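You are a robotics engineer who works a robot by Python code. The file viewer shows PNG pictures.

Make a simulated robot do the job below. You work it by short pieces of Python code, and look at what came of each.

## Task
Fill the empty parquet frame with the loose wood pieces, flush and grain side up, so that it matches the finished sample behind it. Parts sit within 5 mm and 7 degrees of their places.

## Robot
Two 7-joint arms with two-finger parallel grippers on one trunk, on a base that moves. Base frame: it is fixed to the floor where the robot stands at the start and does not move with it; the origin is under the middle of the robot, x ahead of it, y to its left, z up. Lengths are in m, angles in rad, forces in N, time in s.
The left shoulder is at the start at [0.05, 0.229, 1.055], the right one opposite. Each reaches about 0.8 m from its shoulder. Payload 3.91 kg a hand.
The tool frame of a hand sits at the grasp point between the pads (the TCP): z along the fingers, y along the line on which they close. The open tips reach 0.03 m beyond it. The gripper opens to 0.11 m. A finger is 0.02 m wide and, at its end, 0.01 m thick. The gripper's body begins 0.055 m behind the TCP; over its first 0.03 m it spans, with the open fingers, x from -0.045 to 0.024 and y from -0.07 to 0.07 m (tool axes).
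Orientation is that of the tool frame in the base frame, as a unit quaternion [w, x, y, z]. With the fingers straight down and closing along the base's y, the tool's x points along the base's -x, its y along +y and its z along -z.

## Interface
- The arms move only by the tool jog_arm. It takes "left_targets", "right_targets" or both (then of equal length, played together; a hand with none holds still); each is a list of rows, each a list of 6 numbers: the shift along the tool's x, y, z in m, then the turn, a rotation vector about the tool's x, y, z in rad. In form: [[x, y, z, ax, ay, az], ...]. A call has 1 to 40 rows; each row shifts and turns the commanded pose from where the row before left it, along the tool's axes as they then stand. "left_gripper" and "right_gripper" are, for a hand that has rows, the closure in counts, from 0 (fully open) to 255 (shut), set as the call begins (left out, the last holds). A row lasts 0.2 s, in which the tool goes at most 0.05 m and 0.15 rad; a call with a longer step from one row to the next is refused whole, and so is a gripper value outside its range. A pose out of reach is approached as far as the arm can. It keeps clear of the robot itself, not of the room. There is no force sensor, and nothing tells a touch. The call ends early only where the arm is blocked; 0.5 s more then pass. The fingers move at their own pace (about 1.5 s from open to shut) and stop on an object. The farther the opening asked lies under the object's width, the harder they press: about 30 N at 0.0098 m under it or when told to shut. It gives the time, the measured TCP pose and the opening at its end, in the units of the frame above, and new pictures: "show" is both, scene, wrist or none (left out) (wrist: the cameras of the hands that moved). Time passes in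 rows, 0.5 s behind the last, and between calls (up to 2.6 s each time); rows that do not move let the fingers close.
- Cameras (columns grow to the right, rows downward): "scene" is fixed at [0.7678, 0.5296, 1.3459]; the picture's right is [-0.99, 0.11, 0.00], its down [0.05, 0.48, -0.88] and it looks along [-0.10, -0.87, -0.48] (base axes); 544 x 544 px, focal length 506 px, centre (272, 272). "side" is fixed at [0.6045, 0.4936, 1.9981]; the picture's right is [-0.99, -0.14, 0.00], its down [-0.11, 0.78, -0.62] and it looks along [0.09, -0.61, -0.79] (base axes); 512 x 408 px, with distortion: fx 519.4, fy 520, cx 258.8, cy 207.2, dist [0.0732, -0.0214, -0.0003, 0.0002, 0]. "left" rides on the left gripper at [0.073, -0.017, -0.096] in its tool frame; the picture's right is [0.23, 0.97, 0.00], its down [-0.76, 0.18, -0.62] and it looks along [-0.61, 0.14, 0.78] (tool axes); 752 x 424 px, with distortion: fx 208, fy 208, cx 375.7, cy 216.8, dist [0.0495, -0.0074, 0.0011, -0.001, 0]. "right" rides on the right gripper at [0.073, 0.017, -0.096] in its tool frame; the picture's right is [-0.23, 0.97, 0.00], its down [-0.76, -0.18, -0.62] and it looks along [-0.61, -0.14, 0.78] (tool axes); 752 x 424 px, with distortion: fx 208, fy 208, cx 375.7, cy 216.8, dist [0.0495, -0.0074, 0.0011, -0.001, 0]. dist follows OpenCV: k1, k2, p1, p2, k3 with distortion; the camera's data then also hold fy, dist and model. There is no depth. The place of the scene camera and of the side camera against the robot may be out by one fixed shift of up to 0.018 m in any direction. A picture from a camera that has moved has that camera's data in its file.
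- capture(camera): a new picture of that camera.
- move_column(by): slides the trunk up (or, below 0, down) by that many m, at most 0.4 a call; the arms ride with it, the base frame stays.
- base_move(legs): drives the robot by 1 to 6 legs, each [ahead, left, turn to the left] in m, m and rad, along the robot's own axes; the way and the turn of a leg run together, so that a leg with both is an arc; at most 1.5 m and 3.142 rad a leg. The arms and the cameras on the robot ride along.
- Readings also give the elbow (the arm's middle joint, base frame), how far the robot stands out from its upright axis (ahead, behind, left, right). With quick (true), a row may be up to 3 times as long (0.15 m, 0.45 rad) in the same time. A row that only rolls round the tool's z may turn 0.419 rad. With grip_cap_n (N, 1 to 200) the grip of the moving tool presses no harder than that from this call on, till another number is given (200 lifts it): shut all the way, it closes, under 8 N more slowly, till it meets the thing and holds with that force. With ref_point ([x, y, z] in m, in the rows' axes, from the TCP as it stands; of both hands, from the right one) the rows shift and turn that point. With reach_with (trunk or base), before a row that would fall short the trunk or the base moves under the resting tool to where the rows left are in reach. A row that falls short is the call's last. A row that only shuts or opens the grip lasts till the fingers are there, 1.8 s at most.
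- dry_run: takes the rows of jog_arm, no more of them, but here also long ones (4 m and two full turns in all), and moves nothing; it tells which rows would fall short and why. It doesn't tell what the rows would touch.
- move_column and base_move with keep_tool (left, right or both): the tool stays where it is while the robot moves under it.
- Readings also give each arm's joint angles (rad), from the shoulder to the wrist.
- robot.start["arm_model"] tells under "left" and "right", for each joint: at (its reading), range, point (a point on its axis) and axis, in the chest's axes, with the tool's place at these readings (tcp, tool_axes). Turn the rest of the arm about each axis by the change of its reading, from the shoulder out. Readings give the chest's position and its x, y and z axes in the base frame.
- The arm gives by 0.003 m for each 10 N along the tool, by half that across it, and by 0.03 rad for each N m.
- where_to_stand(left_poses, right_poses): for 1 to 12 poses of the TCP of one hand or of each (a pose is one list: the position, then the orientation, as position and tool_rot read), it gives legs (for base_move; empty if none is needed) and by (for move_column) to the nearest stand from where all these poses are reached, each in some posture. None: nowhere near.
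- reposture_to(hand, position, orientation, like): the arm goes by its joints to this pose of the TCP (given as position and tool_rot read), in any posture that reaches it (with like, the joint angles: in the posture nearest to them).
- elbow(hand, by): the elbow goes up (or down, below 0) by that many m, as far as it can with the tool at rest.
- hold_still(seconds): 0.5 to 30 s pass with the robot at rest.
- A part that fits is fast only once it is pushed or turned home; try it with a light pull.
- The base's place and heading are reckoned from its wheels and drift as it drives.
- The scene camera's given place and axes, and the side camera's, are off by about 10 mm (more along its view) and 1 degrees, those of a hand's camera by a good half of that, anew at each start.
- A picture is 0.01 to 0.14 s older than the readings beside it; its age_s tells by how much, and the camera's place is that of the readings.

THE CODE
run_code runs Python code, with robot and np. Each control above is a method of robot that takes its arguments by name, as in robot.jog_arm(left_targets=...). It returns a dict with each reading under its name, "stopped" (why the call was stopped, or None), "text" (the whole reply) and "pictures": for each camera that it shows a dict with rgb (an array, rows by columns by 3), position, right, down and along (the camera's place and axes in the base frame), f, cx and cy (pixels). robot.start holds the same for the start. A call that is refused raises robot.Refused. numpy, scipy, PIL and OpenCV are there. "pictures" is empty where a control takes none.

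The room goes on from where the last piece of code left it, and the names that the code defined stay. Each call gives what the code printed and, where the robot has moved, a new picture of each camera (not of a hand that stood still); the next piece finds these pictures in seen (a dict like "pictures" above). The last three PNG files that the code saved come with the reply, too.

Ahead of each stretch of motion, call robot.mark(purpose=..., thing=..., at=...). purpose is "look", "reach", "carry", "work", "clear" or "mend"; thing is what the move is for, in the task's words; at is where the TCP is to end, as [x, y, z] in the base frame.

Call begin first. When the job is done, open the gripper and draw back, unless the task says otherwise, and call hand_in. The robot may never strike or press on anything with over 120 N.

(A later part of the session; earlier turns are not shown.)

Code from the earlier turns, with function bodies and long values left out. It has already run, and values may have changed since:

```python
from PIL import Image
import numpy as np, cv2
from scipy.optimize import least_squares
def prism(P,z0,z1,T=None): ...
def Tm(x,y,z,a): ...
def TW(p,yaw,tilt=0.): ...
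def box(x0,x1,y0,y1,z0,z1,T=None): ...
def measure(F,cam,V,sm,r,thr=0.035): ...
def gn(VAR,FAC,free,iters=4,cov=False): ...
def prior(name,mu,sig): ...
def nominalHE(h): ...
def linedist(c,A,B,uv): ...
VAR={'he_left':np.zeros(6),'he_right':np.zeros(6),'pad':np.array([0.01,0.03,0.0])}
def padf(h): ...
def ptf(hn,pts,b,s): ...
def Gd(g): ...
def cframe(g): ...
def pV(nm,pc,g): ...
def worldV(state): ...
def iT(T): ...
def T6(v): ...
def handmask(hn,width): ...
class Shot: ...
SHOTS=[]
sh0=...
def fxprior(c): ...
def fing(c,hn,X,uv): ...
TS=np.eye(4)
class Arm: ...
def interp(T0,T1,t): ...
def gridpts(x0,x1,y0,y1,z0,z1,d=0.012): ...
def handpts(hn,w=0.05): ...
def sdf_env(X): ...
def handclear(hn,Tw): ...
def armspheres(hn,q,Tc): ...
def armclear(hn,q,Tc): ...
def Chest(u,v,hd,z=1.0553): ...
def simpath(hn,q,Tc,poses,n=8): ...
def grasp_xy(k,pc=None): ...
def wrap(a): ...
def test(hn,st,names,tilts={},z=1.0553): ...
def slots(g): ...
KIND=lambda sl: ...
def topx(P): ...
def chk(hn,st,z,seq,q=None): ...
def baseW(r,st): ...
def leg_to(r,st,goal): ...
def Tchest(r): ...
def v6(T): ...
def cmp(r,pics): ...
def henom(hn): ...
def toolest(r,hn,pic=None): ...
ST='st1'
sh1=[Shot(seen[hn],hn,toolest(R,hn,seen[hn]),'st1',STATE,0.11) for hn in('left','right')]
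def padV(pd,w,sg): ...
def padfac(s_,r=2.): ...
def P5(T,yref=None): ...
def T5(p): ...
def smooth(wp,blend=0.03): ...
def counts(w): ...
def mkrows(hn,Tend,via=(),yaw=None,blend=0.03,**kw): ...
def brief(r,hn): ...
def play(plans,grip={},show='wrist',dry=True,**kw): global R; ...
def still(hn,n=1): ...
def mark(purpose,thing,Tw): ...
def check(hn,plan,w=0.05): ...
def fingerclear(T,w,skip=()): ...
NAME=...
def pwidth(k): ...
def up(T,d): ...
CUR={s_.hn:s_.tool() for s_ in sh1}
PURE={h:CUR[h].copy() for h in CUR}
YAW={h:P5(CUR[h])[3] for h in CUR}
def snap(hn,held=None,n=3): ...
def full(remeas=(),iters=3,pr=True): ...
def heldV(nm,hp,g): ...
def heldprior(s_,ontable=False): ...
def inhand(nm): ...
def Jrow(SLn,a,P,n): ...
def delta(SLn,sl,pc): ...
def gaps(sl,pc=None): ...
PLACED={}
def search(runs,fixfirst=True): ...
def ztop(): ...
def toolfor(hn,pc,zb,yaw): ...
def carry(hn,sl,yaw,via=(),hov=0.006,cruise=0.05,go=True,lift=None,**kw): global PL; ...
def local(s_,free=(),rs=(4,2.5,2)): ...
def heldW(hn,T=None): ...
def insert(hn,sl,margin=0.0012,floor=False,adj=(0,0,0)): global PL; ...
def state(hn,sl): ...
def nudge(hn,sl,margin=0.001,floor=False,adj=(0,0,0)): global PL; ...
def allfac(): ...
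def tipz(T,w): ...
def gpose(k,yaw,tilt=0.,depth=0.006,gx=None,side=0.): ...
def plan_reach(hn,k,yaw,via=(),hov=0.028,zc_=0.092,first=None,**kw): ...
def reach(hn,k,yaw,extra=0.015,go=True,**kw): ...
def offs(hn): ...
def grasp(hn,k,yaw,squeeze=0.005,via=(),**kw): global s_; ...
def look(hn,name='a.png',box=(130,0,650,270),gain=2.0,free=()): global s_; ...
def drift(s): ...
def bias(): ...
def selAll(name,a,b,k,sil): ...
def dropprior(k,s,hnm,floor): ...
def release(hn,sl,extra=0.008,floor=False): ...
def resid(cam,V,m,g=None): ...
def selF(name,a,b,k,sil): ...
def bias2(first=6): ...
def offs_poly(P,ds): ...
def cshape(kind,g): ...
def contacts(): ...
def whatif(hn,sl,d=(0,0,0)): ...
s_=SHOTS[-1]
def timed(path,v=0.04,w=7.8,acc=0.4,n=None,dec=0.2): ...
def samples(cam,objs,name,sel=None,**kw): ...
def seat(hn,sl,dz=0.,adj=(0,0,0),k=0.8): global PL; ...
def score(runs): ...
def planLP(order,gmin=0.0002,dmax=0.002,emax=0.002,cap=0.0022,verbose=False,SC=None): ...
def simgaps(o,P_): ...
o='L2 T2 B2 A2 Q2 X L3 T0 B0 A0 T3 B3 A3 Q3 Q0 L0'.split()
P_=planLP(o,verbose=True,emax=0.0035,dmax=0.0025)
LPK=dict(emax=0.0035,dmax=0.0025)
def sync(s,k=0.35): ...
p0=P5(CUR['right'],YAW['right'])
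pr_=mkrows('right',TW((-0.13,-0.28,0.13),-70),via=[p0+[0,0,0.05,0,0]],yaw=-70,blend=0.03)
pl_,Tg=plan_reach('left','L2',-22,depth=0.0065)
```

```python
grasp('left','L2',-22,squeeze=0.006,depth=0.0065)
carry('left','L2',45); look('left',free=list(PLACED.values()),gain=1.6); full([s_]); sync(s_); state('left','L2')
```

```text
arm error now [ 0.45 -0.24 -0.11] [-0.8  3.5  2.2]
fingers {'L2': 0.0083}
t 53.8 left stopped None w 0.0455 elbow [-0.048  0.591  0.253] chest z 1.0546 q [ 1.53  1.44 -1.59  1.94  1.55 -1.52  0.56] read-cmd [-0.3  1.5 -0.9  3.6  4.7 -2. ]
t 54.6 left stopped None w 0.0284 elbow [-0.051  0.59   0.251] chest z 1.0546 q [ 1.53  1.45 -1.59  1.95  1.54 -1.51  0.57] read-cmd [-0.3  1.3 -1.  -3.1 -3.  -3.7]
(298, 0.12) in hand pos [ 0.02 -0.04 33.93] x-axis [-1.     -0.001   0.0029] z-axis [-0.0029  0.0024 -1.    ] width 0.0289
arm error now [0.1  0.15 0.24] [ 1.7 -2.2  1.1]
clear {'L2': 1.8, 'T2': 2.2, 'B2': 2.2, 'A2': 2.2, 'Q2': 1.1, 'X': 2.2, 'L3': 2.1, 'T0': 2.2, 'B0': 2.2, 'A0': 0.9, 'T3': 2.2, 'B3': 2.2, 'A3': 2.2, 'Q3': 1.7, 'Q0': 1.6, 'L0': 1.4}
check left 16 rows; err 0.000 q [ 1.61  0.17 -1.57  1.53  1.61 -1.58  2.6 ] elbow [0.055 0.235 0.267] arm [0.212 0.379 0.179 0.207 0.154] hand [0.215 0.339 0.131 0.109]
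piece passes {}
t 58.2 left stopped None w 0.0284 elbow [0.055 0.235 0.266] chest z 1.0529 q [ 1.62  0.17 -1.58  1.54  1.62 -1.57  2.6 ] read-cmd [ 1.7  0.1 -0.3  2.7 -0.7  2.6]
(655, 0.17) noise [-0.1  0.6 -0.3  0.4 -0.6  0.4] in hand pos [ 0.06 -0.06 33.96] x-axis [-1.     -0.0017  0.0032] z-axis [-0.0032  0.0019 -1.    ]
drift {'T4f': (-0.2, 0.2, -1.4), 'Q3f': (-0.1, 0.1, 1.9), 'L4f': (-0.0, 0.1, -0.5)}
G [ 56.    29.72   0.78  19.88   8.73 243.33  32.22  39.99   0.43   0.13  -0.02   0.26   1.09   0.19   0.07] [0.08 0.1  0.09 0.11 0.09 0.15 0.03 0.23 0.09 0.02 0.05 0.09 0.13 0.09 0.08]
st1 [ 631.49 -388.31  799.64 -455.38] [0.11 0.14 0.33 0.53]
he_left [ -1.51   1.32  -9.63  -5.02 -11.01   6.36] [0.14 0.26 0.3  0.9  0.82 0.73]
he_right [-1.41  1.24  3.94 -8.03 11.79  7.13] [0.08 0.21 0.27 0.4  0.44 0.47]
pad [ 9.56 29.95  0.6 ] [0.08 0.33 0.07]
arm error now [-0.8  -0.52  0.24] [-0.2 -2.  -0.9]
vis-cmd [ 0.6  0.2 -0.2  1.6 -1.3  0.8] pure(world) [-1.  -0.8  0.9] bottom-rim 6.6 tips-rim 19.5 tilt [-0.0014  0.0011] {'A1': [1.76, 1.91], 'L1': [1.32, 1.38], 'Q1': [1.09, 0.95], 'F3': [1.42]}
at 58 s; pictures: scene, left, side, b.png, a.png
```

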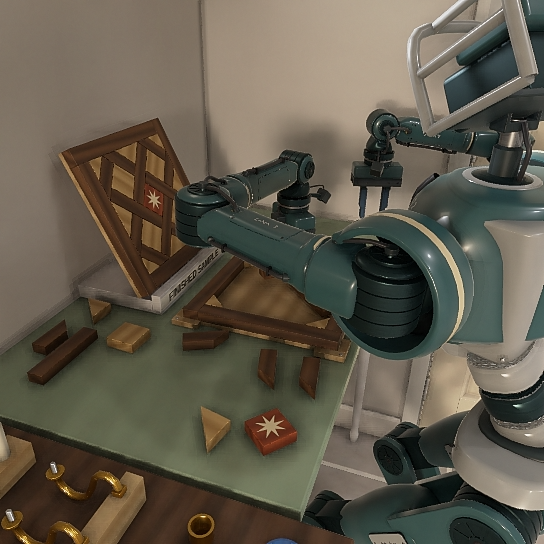

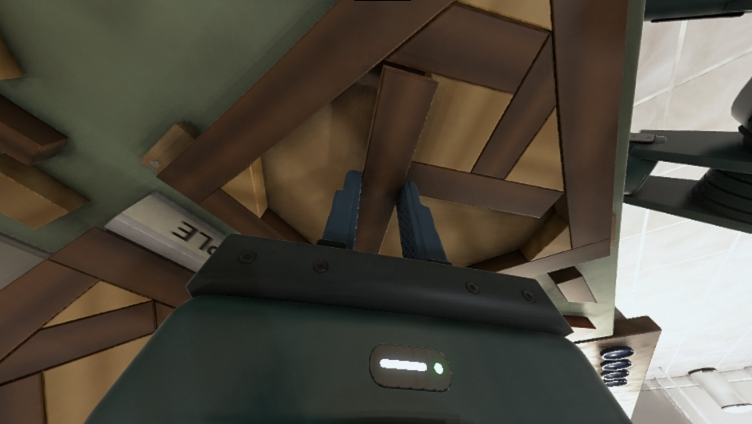

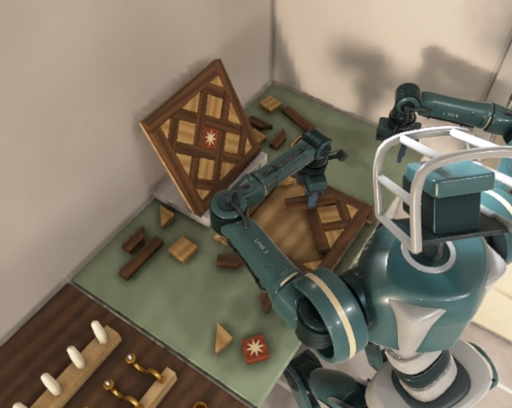

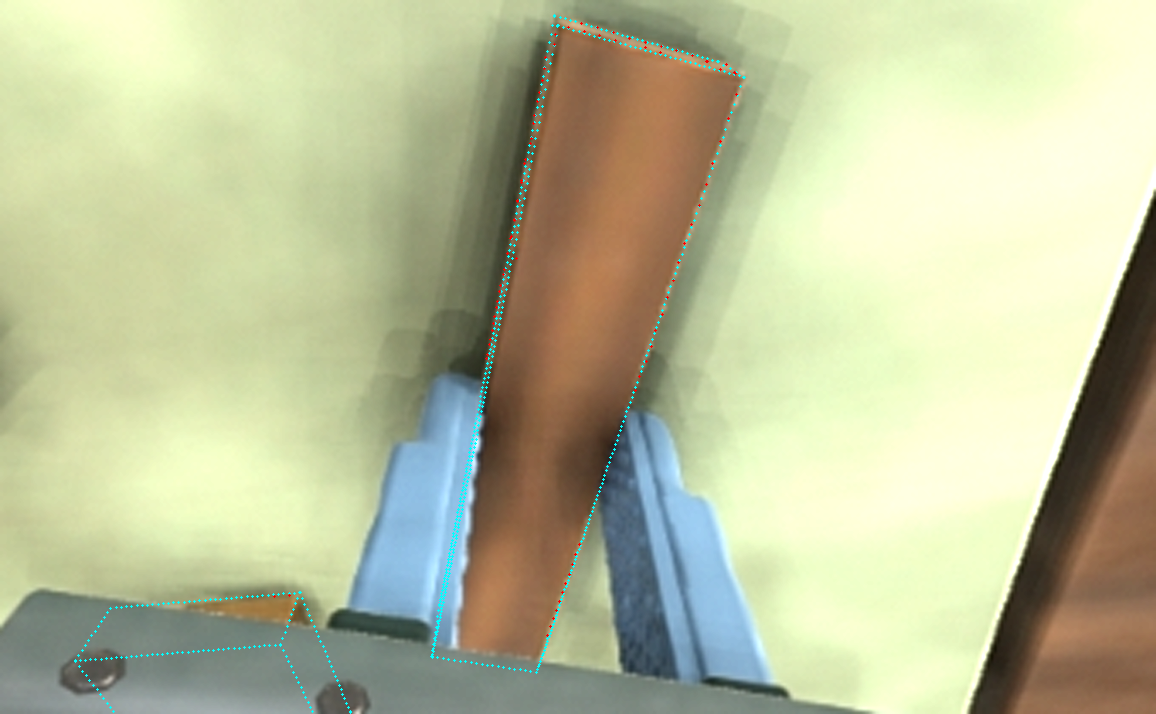

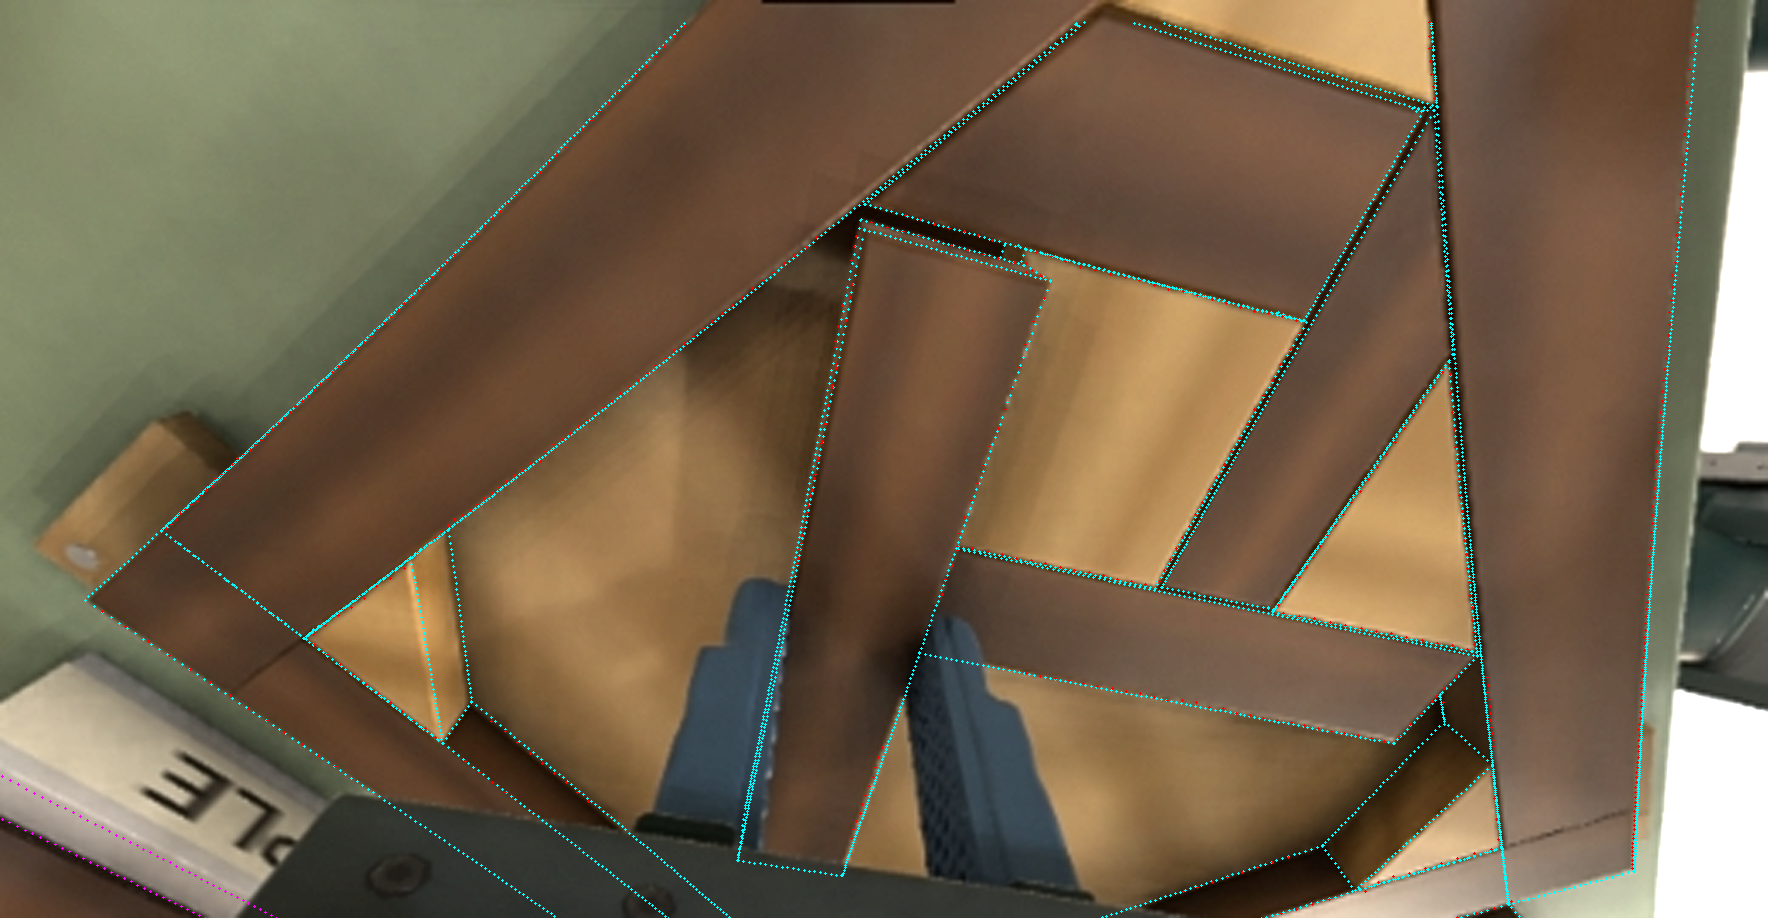

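```python
sync(s_,0.6)
insert('left','L2',margin=0.0015,adj=(-0.0002,0.0002,0)); look('left',free=list(PLACED.values()),gain=1.6); state('left','L2'); whatif('left','L2'); sync(s_)
```

```text
arm error now [-0.8  -0.52  0.24] [-0.2 -2.  -0.9]
clear {'L2': 1.9, 'T2': 2.2, 'B2': 2.2, 'A2': 2.2, 'Q2': 1.1, 'X': 2.2, 'L3': 2.1, 'T0': 2.2, 'B0': 2.2, 'A0': 0.9, 'T3': 2.2, 'B3': 2.2, 'A3': 2.2, 'Q3': 1.5, 'Q0': 1.5, 'L0': 1.3}
now {'A1': [2.14, 2.27], 'L1': [1.4, 1.44], 'Q1': [1.18, 1.09], 'F3': [1.59]} 
entry {'A1': [3.44, 3.5], 'L1': [1.85, 1.81], 'Q1': [1.62, 1.66], 'F3': [2.11]} 
final {'A1': [0.2, 0.26], 'L1': [0.14, 0.11], 'Q1': [-0.08, -0.05], 'F3': [1.02]} drop 0.0085
t 59.4 left stopped None w 0.0284 elbow [0.053 0.235 0.256] chest z 1.0529 q [ 1.59  0.17 -1.6   1.54  1.59 -1.55  2.61] read-cmd [-1.  -0.7  0.7  2.4  0.   1. ]
(583, 0.15) noise [ 0.1  0.5 -0.2 -0.1 -0.2  0.6] in hand pos [ 0.04 -0.11 33.95] x-axis [-1.     -0.0027  0.0041] z-axis [-0.0041  0.0022 -1.    ]
drift {'T4f': (-0.1, 0.3, -0.6), 'Q3f': (-0.2, 0.2, -2.6), 'L4f': (-0.2, 0.3, -1.9)}
vis-cmd [-0.5 -0.1  0.4  2.   0.4  2.1] pure(world) [-0.2 -0.4  0.4] bottom-rim -11.7 tips-rim 1.1 tilt [-0.0009  0.0024] {'A1': [0.6, 0.74], 'L1': [0.36, 0.4], 'Q1': [0.26, 0.18], 'F3': [1.27]}
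offset [-0.1  0.4 -2.8] clear {'T2': 2.2, 'B2': 2.2, 'A2': 2.2, 'Q2': 1.0, 'X': 2.2, 'L3': 2.0, 'T0': 2.2, 'B0': 2.2, 'A0': 0.9, 'T3': 2.2, 'B3': 2.2, 'A3': 2.2, 'Q3': 1.3, 'Q0': 1.5, 'L0': 1.3}
arm error now [ 0.02 -0.08 -0.19] [-1.6 -0.7 -1.7]
at 59 s; pictures: scene, left, side, a.png
```

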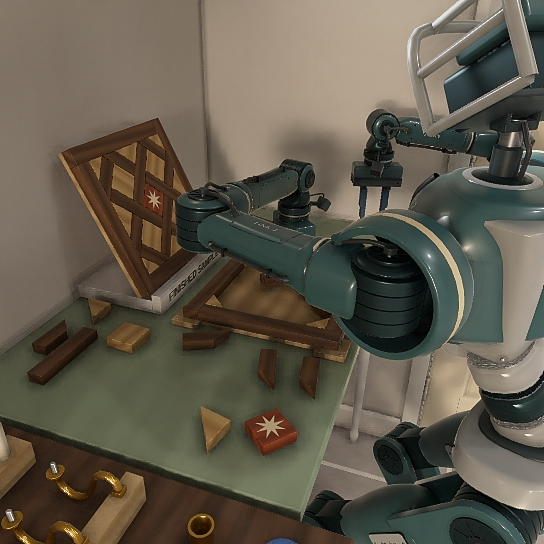

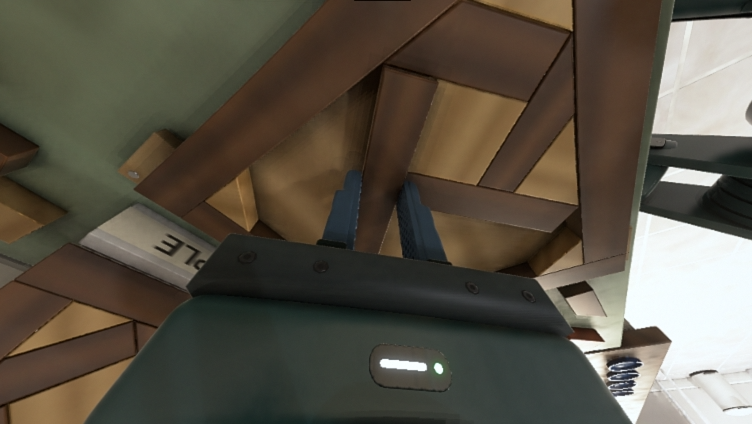

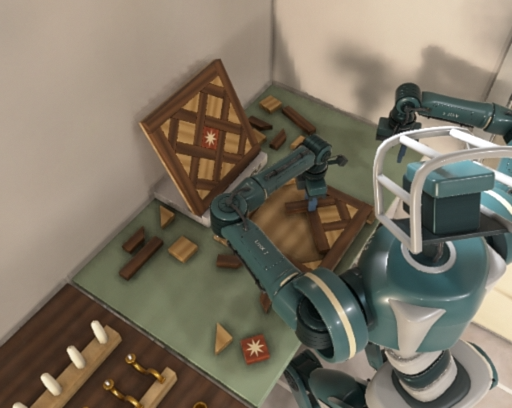

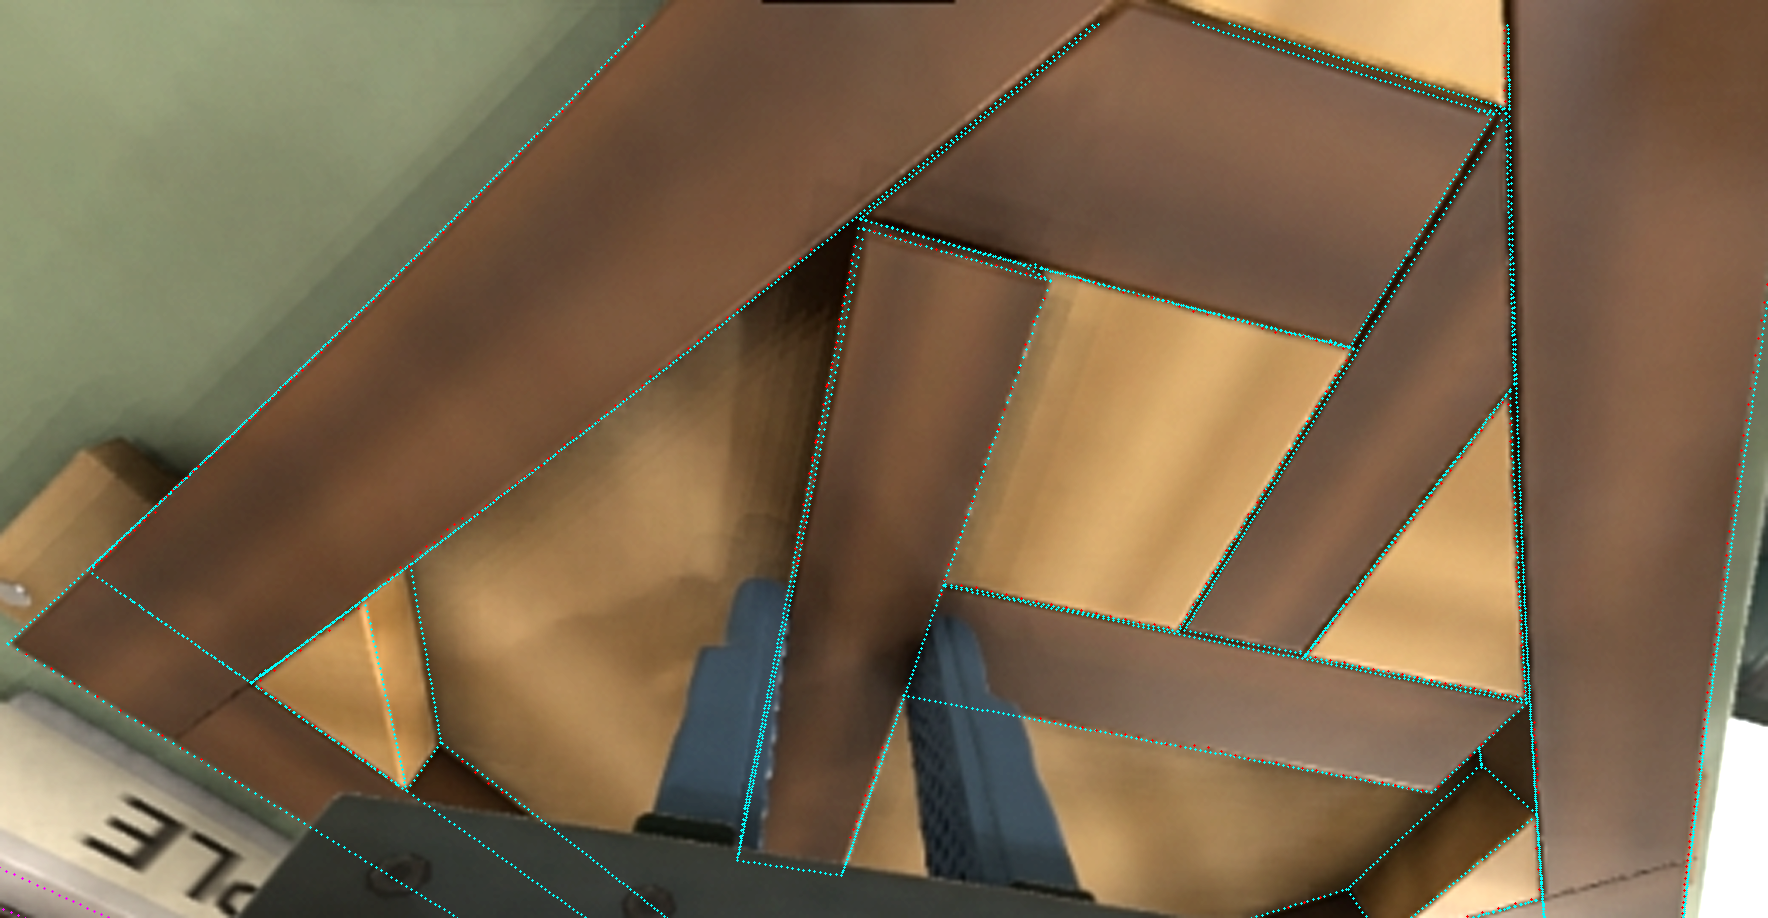

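```python
release('left','L2',0.008)
def sbox(X,c,h): q=abs(X-c)-h; return np.linalg.norm(np.maximum(q,0),axis=1)+np.minimum(q.max(1),0)
def sdf_env(X):
    Y=(X-TS[:3,3])@TS[:3,:3]
    return np.array([0.406-X[:,0],X[:,1]+0.495,sbox(Y,[0,0,-0.0145],[0.155,0.155,0.0155]),np.minimum(sbox(X,[0.304,0,0.013],[0.102,0.155,0.013]),sbox(X,[0.212,0,0.023],[0.01,0.155,0.023])),sbox(X,[0.11,0.5,-0.02],[0.3,1.0,0.05])])
print(TS[:3,3],VAR['T1'],VAR['S1'],VAR['Q4'],VAR['Q2'],VAR['S5'])
for tl in(20,25,30,35,40):
    for side in(0,0.003):
        T,y=gpose('T1',-47,tl,0.0105,side=side); X=handpts('left',0.046+2*side)@T[:3,:3].T+T[:3,3]; d=sdf_env(X); i=d[2].argmin()
        print(tl,side,d.min(1).round(4),handpts('left',0.046+2*side)[i].round(3),X[i].round(3),fingerclear(T,0.046+2*side),'cam z',X[:,2][handpts('left',0.046+2*side)[:,0]>0.05].min().round(3))
a=sh1[0].show(None,(370,170,500,290),7,1.8,pts=False); b=sh0[2].show(None,(60,240,190,360),7,2.2,pts=False); Image.fromarray(np.hstack([a,b])).save('a.png')
```

```text
t 59.9 left stopped None w 0.0365 elbow [0.053 0.235 0.256] chest z 1.0529 q [ 1.59  0.17 -1.6   1.54  1.59 -1.55  2.61] read-cmd [-0.6 -0.5  0.6  1.7  0.3  2.4]
(598, 0.16) noise [-0.   0.4 -0.3 -0.2  0.1  0.1] 
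drift {'T4f': (-0.1, 0.3, -0.4), 'Q3f': (-0.2, 0.2, -1.8), 'L4f': (-0.3, 0.3, -2.0), 'L2f': (0.0, -0.0, 0.0)}
moved [ 0.4 -0.4 -0.8] {'A1': [0.59, 0.75], 'L1': [0.91, 0.97], 'Q1': [0.81, 0.68], 'F3': [0.91]}
arm error now [ 0.16 -0.05 -0.28] [-1.6  0.  -2.6]
[ 0.2954   -0.000125  0.182125] [0.33456048 0.20130016 2.3224144 ] [ 0.33867951  0.31022505 -1.59212572] [ 0.30188047 -0.20976426 -0.16891207] [ 0.33984261 -0.37426328 -1.75961179] [ 0.33008952 -0.27112272  3.10069195]
20 0 [ 0.0466  0.6466 -0.0033  0.0101 -0.0025] [-0.025 -0.059 -0.055] [0.273 0.152 0.101] {'T1': 0.0026, '_stand': 0.0044} cam z 0.087
20 0.003 [ 0.0444  0.6487 -0.0012  0.0101 -0.0025] [-0.025 -0.059 -0.055] [0.275 0.154 0.101] {'T1': 0.0026, '_stand': 0.0044} cam z 0.087
25 0 [ 0.0518  0.6522  0.0023  0.0117 -0.0033] [-0.025 -0.059 -0.055] [0.268 0.157 0.101] {'T1': 0.0026, '_stand': 0.0047} cam z 0.076
25 0.003 [ 0.0496  0.6543  0.0044  0.0117 -0.0033] [-0.025 -0.059 -0.055] [0.27  0.159 0.101] {'T1': 0.0026, '_stand': 0.0047} cam z 0.076
30 0 [ 0.057   0.6559  0.0079  0.0131 -0.0043] [-0.025 -0.059 -0.055] [0.263 0.163 0.1  ] {'T1': 0.0026, '_stand': 0.005} cam z 0.065
30 0.003 [ 0.0527  0.6559  0.0099  0.0131 -0.0043] [-0.025 -0.059 -0.055] [0.265 0.165 0.1  ] {'T1': 0.0026, '_stand': 0.005} cam z 0.065
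35 0 [ 0.0585  0.6574  0.0133  0.0144 -0.0054] [-0.025 -0.059 -0.055] [0.258 0.168 0.099] {'T1': 0.0026, '_stand': 0.0053} cam z 0.053
35 0.003 [ 0.0541  0.6574  0.0154  0.0144 -0.0054] [-0.025 -0.059 -0.055] [0.26  0.17  0.099] {'T1': 0.0026, '_stand': 0.0053} cam z 0.053
40 0 [ 0.0599  0.6589  0.0186  0.0156 -0.0066] [-0.025 -0.059 -0.055] [0.253 0.173 0.097] {'T1': 0.0026, '_stand': 0.0057} cam z 0.041
40 0.003 [ 0.0555  0.6589  0.0206  0.0156 -0.0066] [-0.025 -0.059 -0.055] [0.255 0.176 0.097] {'T1': 0.0026, '_stand': 0.0057} cam z 0.041
at 60 s; pictures: scene, left, side, b.png, a.png
```

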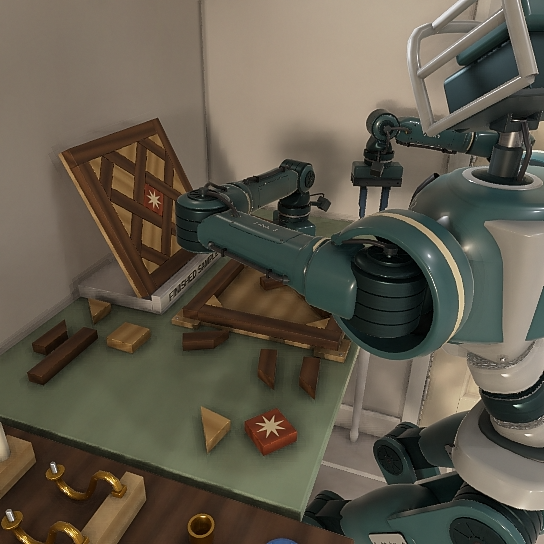

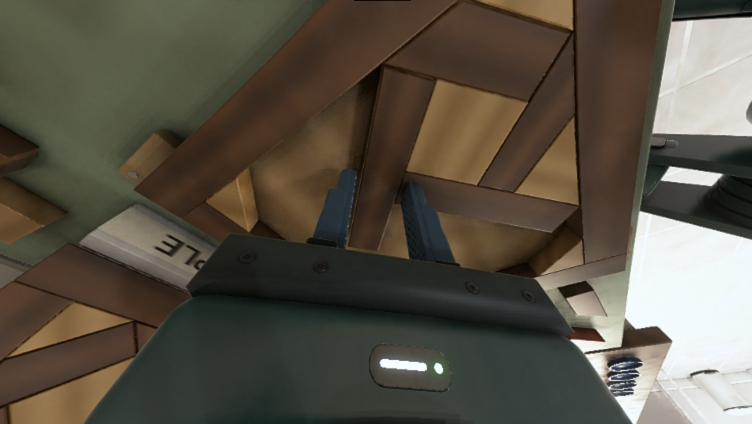

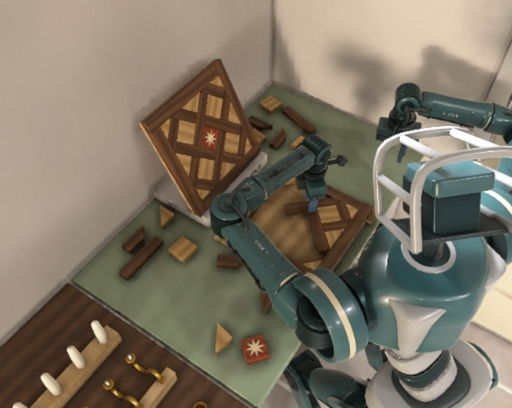

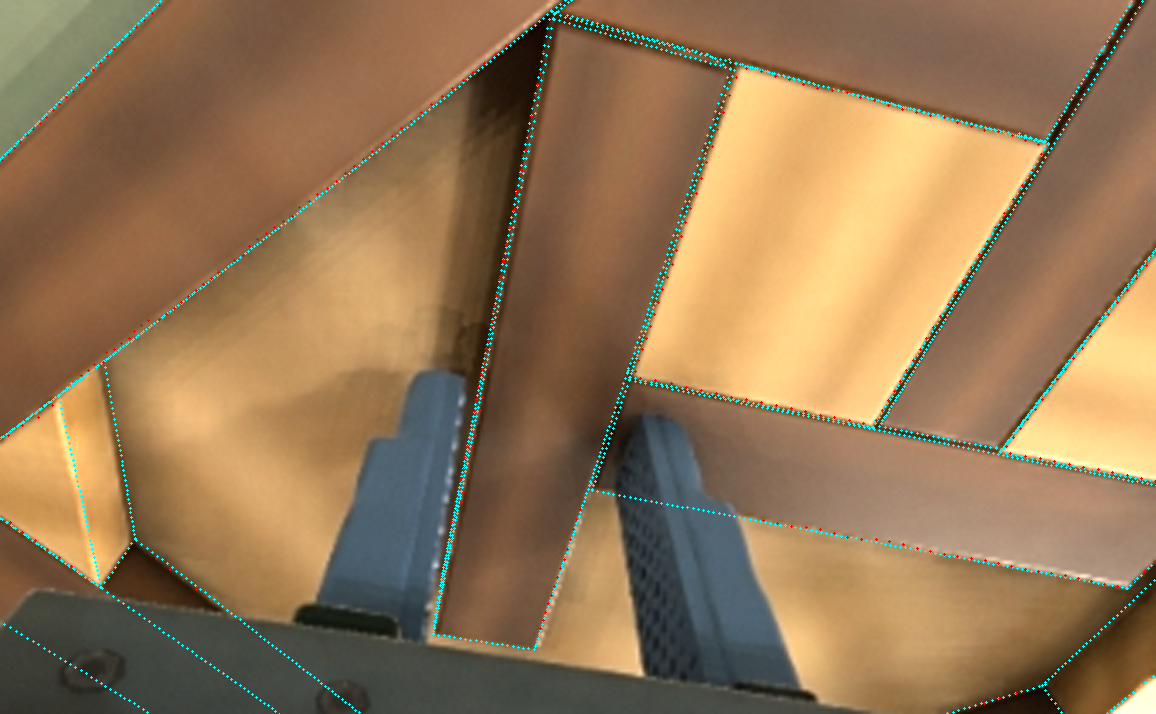

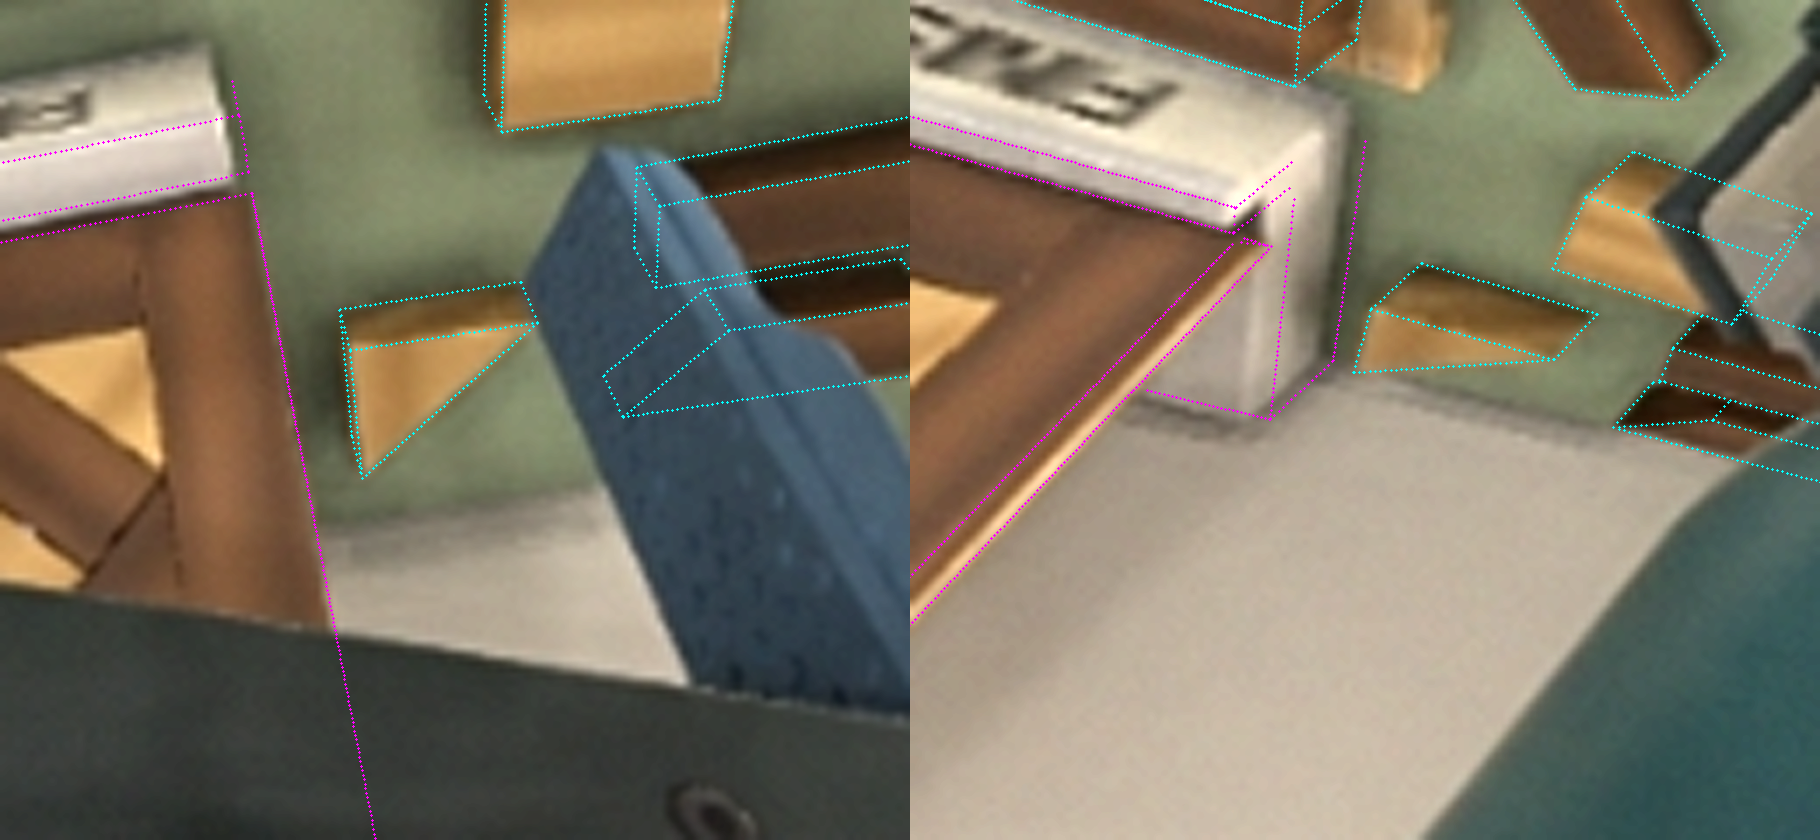

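```python
def back(T,d):
    T=T.copy(); T[:3,3]-=T[:3,2]*d; return T
Tg,y=gpose('T1',-47,30,0.010,side=0.001); p0=P5(CUR['left'],YAW['left']); Th=back(Tg,0.032); pa=P5(back(Tg,0.10),y)
pl=mkrows('left',Th,via=[np.r_[p0[:2],0.10,p0[3:]],[0.17,0.24,0.115,-35,24],pa],yaw=y,blend=0.04,v=0.045); check('left',pl,0.048); print(fingerclear(Tg,0.048),pa)
mark('reach',NAME['T'],Tg); play({'left':pl},{'left':0.048})
look('left',free=['T1','S1','L1','Q1'],gain=1.8,box=(60,0,700,330)); s_.extra+=padfac(s_)
```

```text
check left 18 rows; err 0.000 q [ 1.56  1.06 -1.62  1.49  1.53 -0.99  0.08] elbow [0.03  0.5   0.251] arm [0.116 0.379 0.092 0.171 0.148] hand [0.067 0.339 0.02  0.042]
{'T1': 0.0026, '_stand': 0.005} [  0.27647728   0.23598404   0.12746159 -46.93545654  30.        ]
t 64.0 left stopped None w 0.0473 elbow [0.029 0.5   0.252] chest z 1.0556 q [ 1.55  1.05 -1.62  1.48  1.53 -0.98  0.08] read-cmd [ 0.5 -0.1  1.3  2.8  2.3 -3.4]
(375, 0.12) noise [ 0.2  0.4 -0.5  0.2  0.  -0.2]
at 64 s; pictures: scene, left, side
```

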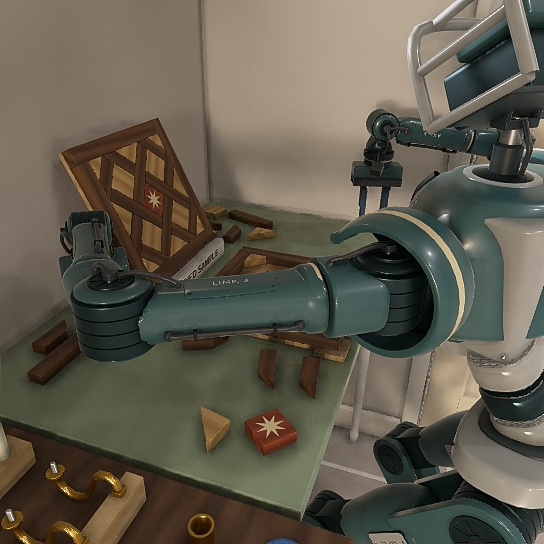

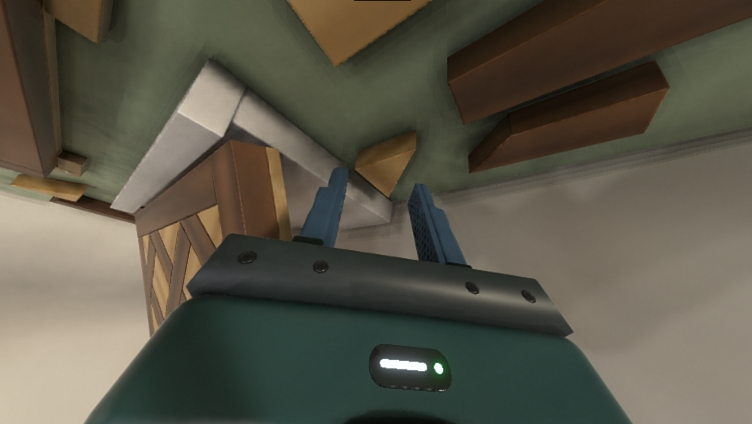

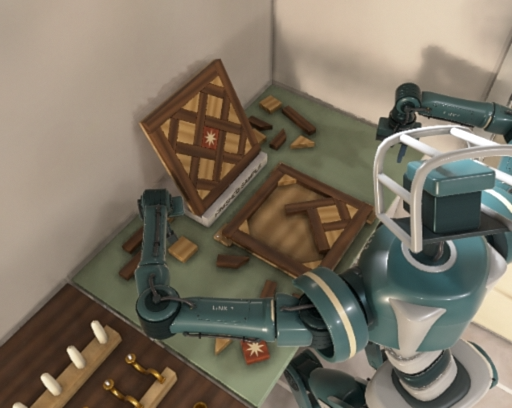

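```python
full([s_],pr=False); s_.show('a.png',(140,30,520,300),4.2,1.7)
c=s_.cam(); print(VAR['T1'],VAR['S1'],VAR['L1'],VAR['Q1'])
print('stand corner',c.onz([(211,58),(391,204)],0).round(4))
```

```text
[0.33443506 0.20133399 2.32381192] [ 0.3386006   0.31036804 -1.59227086] [ 0.2885629   0.33273802 -1.58083518] [ 0.21369999  0.2504316  -1.63726333]
stand corner [[ 0.2058  0.1492  0.    ]
 [ 0.4079  0.1449 -0.    ]]
at 64 s; pictures: a.png
```

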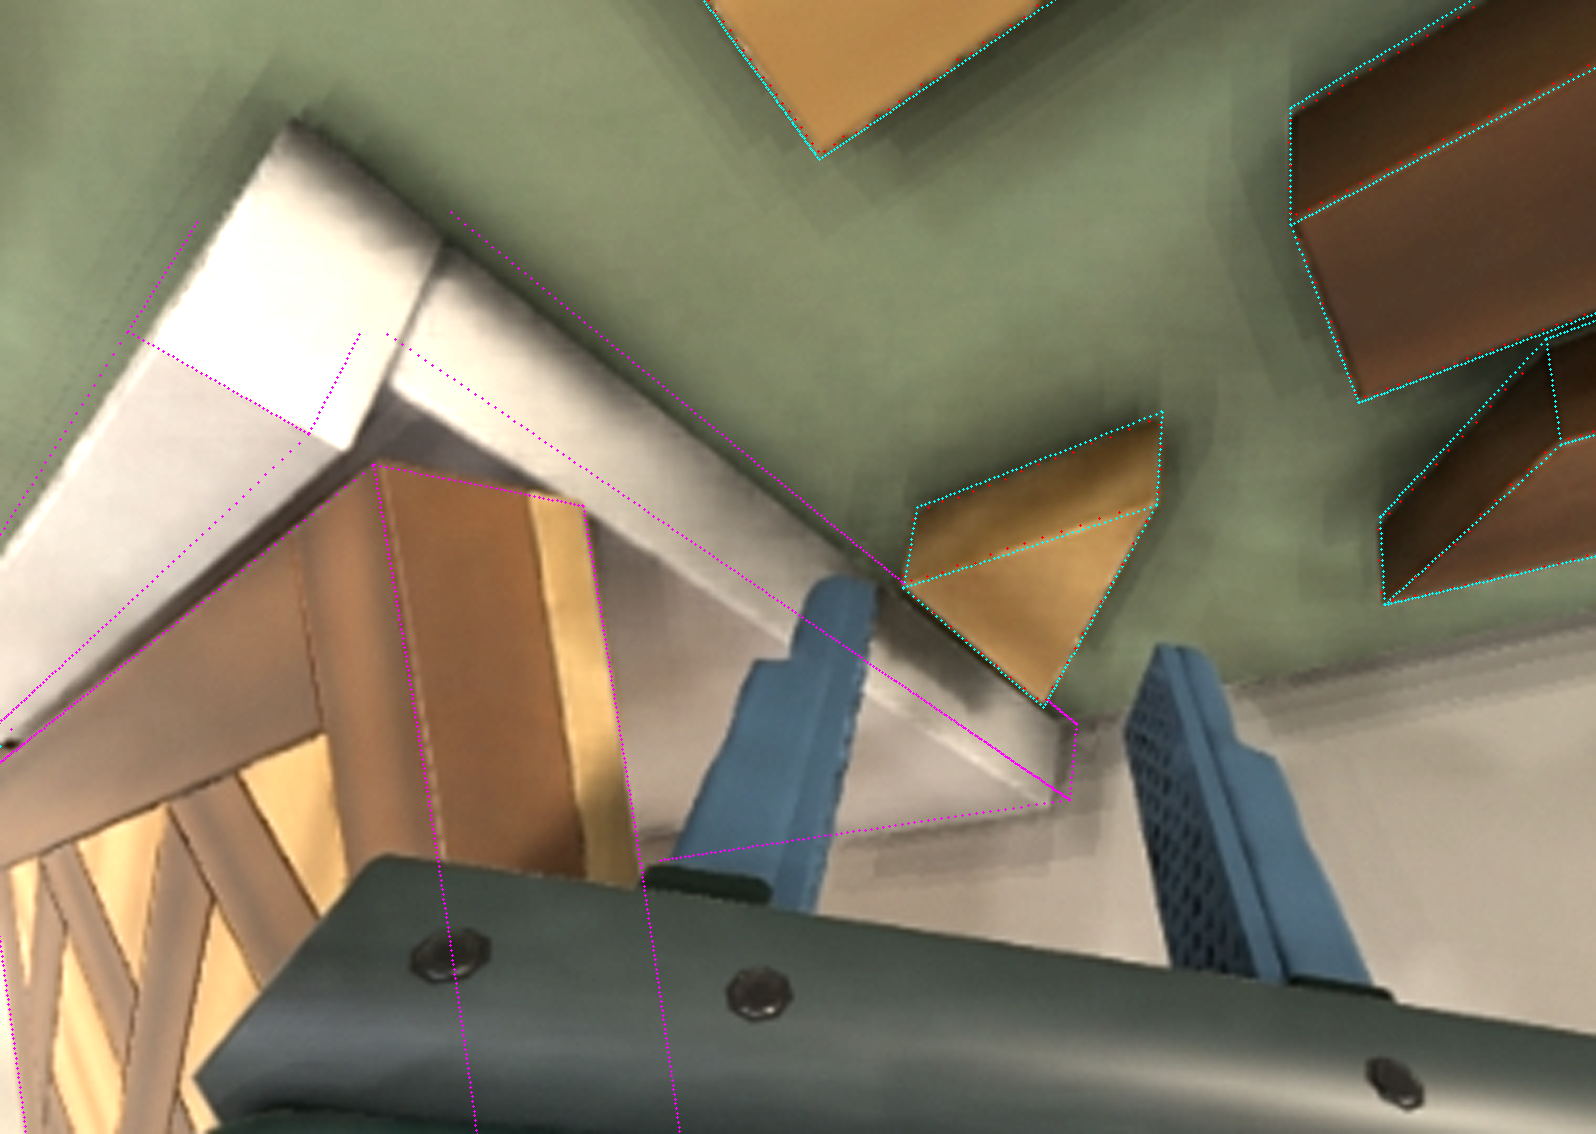

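```python
grasp('left','T1',-47,squeeze=0.005,tilt=30,depth=0.010,side=0.0005)
lift=P5(back(CUR['left'],0.065),YAW['left'])
via=[[0.17,0.24,0.115,-75,30]]
pl=carry('left','T2',-180,via=via,lift=lift,go=False)
print(robot.dry_run(left_targets=pl[0])['text'])
```

```text
arm error now [-0.06  0.1  -0.53] [-0.9  3.3  1.7]
fingers {'T1': 0.0027, '_stand': 0.0049}
t 65.0 left stopped None w 0.0473 elbow [0.036 0.483 0.24 ] chest z 1.0556 q [ 1.5   0.99 -1.63  1.42  1.51 -0.93  0.08] read-cmd [ 1.1 -0.2  1.3 -4.   0.9  0.7]
t 65.5 left stopped None w 0.038 elbow [0.036 0.483 0.24 ] chest z 1.0556 q [ 1.5   0.99 -1.63  1.42  1.51 -0.93  0.08] read-cmd [ 1.2 -0.1  1.3 -4.3  0.7 -0.2]
(377, 0.1) in hand pos [ 1.74 19.77 33.67] x-axis [ 0.8656  0.0004 -0.5008] z-axis [-0.5008  0.0025 -0.8656] width 0.0386
arm error now [-0.45 -0.29 -0.97] [ 2.3 -4.2  1.7]
clear {'T2': 2.2, 'B2': 2.2, 'A2': 2.2, 'Q2': 0.7, 'X': 2.2, 'L3': 1.8, 'T0': 2.2, 'B0': 2.2, 'A0': 0.8, 'T3': 2.2, 'B3': 2.2, 'A3': 2.2, 'Q3': 1.2, 'Q0': 1.6, 'L0': 1.4}
check left 22 rows; err 0.000 q [ 1.52  0.01 -1.54  0.93  2.03 -1.67 -1.75] elbow [0.034 0.19  0.241] arm [0.112 0.34  0.081 0.156 0.134] hand [0.063 0.336 0.014 0.03 ]
piece passes {}
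every row is in reach
at 66 s; pictures: scene, left, side, b.png
```

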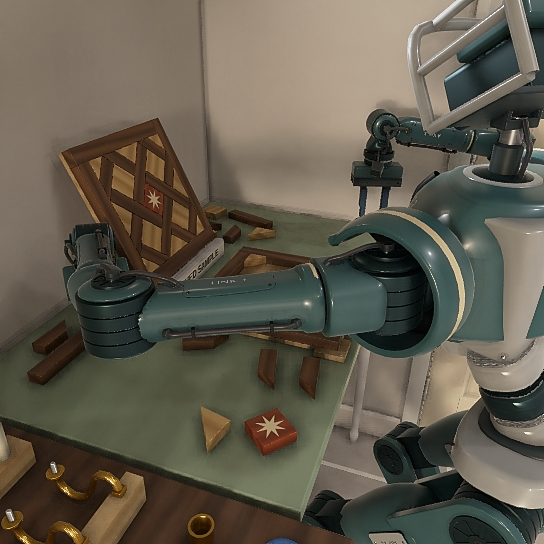

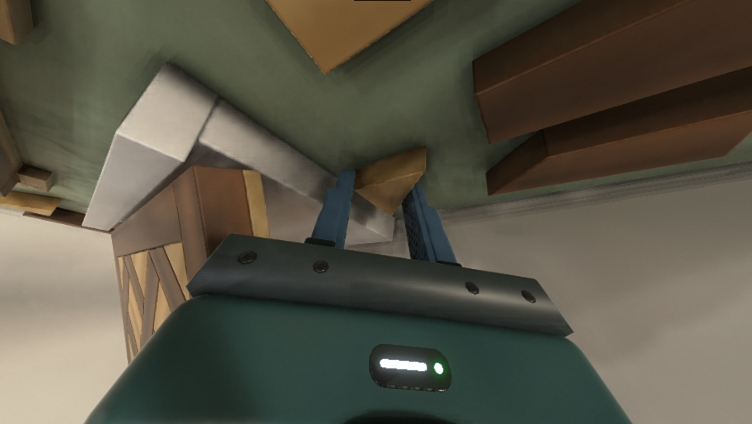

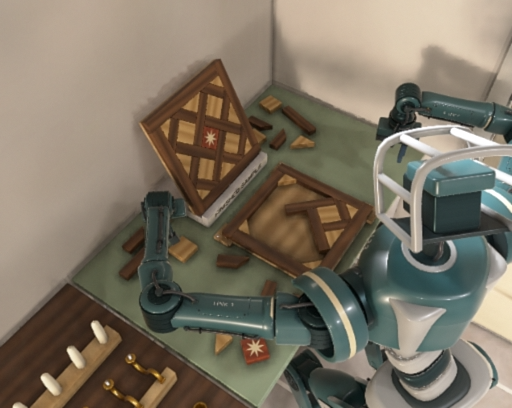

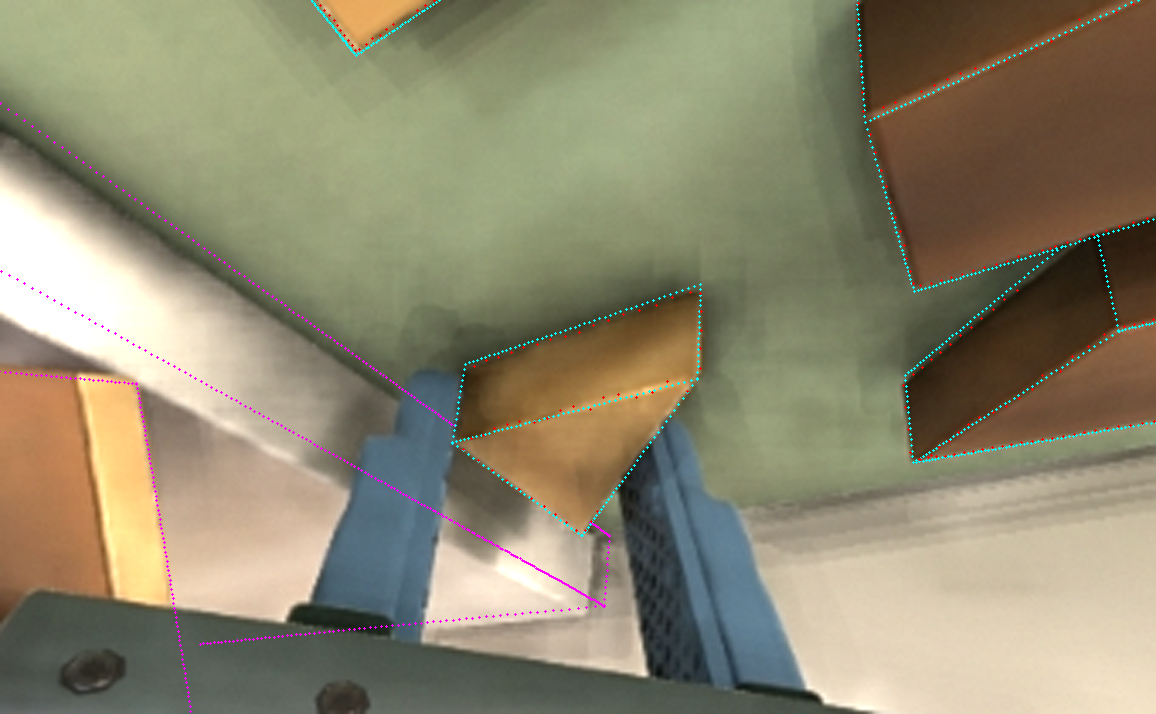

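```python
carry('left','T2',-180,via=via,lift=lift); look('left',free=list(PLACED.values()),gain=1.6,box=(100,0,650,280)); full([s_]); sync(s_); state('left','T2'); print(gaps('L2'))
```

```text
clear {'T2': 2.2, 'B2': 2.2, 'A2': 2.2, 'Q2': 0.7, 'X': 2.2, 'L3': 1.8, 'T0': 2.2, 'B0': 2.2, 'A0': 0.8, 'T3': 2.2, 'B3': 2.2, 'A3': 2.2, 'Q3': 1.2, 'Q0': 1.6, 'L0': 1.4}
check left 22 rows; err 0.000 q [ 1.52  0.01 -1.54  0.93  2.03 -1.67 -1.75] elbow [0.034 0.19  0.241] arm [0.112 0.34  0.081 0.156 0.134] hand [0.063 0.336 0.014 0.03 ]
piece passes {}
t 70.3 left stopped None w 0.038 elbow [0.034 0.191 0.242] chest z 1.0557 q [ 1.52  0.01 -1.54  0.93  2.03 -1.66 -1.74] read-cmd [ 0.1  0.6  1.7  0.4  1.  -7. ]
(546, 0.17) noise [ 0.7 -0.3  0.2  0.2 -0.8  0.6] in hand pos [ 1.87 19.68 33.54] x-axis [ 0.8657  0.0009 -0.5006] z-axis [-0.5006  0.0028 -0.8657]
drift {'T4f': (0.1, 0.0, 0.5), 'Q3f': (-0.2, 0.1, -0.3), 'L4f': (-0.4, 0.0, -0.1), 'L2f': (-0.2, 0.2, 3.0)}
G [ 55.99  29.75   0.77  20.01   8.83 243.26  32.19  39.62   0.36   0.17   0.05   0.28   1.27   0.21   0.01] [0.07 0.09 0.09 0.1  0.08 0.13 0.03 0.16 0.08 0.01 0.05 0.08 0.12 0.08 0.08]
st1 [ 631.45 -388.39  799.51 -455.45] [0.1  0.11 0.29 0.47]
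he_left [ -1.55   1.36  -9.79  -5.4  -11.01   6.55] [0.11 0.22 0.25 0.63 0.63 0.56]
he_right [-1.41  1.27  3.93 -8.25 11.83  7.25] [0.07 0.19 0.23 0.4  0.42 0.44]
pad [ 9.56 29.83  0.59] [0.08 0.31 0.06]
arm error now [-0.13 -0.51 -1.16] [3.2 0.5 4.9]
vis-cmd [ 0.3  0.3  0.7  0.3 -0.4 -5.8] pure(world) [-0.3 -1.2 -1.4] bottom-rim 4.5 tips-rim 12.6 tilt [ 0.0013 -0.0045] {'L2': [3.13, 2.83], 'F3': [1.49, 1.88]}
{'A1': [0.55, 0.64], 'L1': [0.82, 0.78], 'Q1': [0.81, 0.94], 'F3': [0.85]}
at 70 s; pictures: scene, left, side, a.png
```

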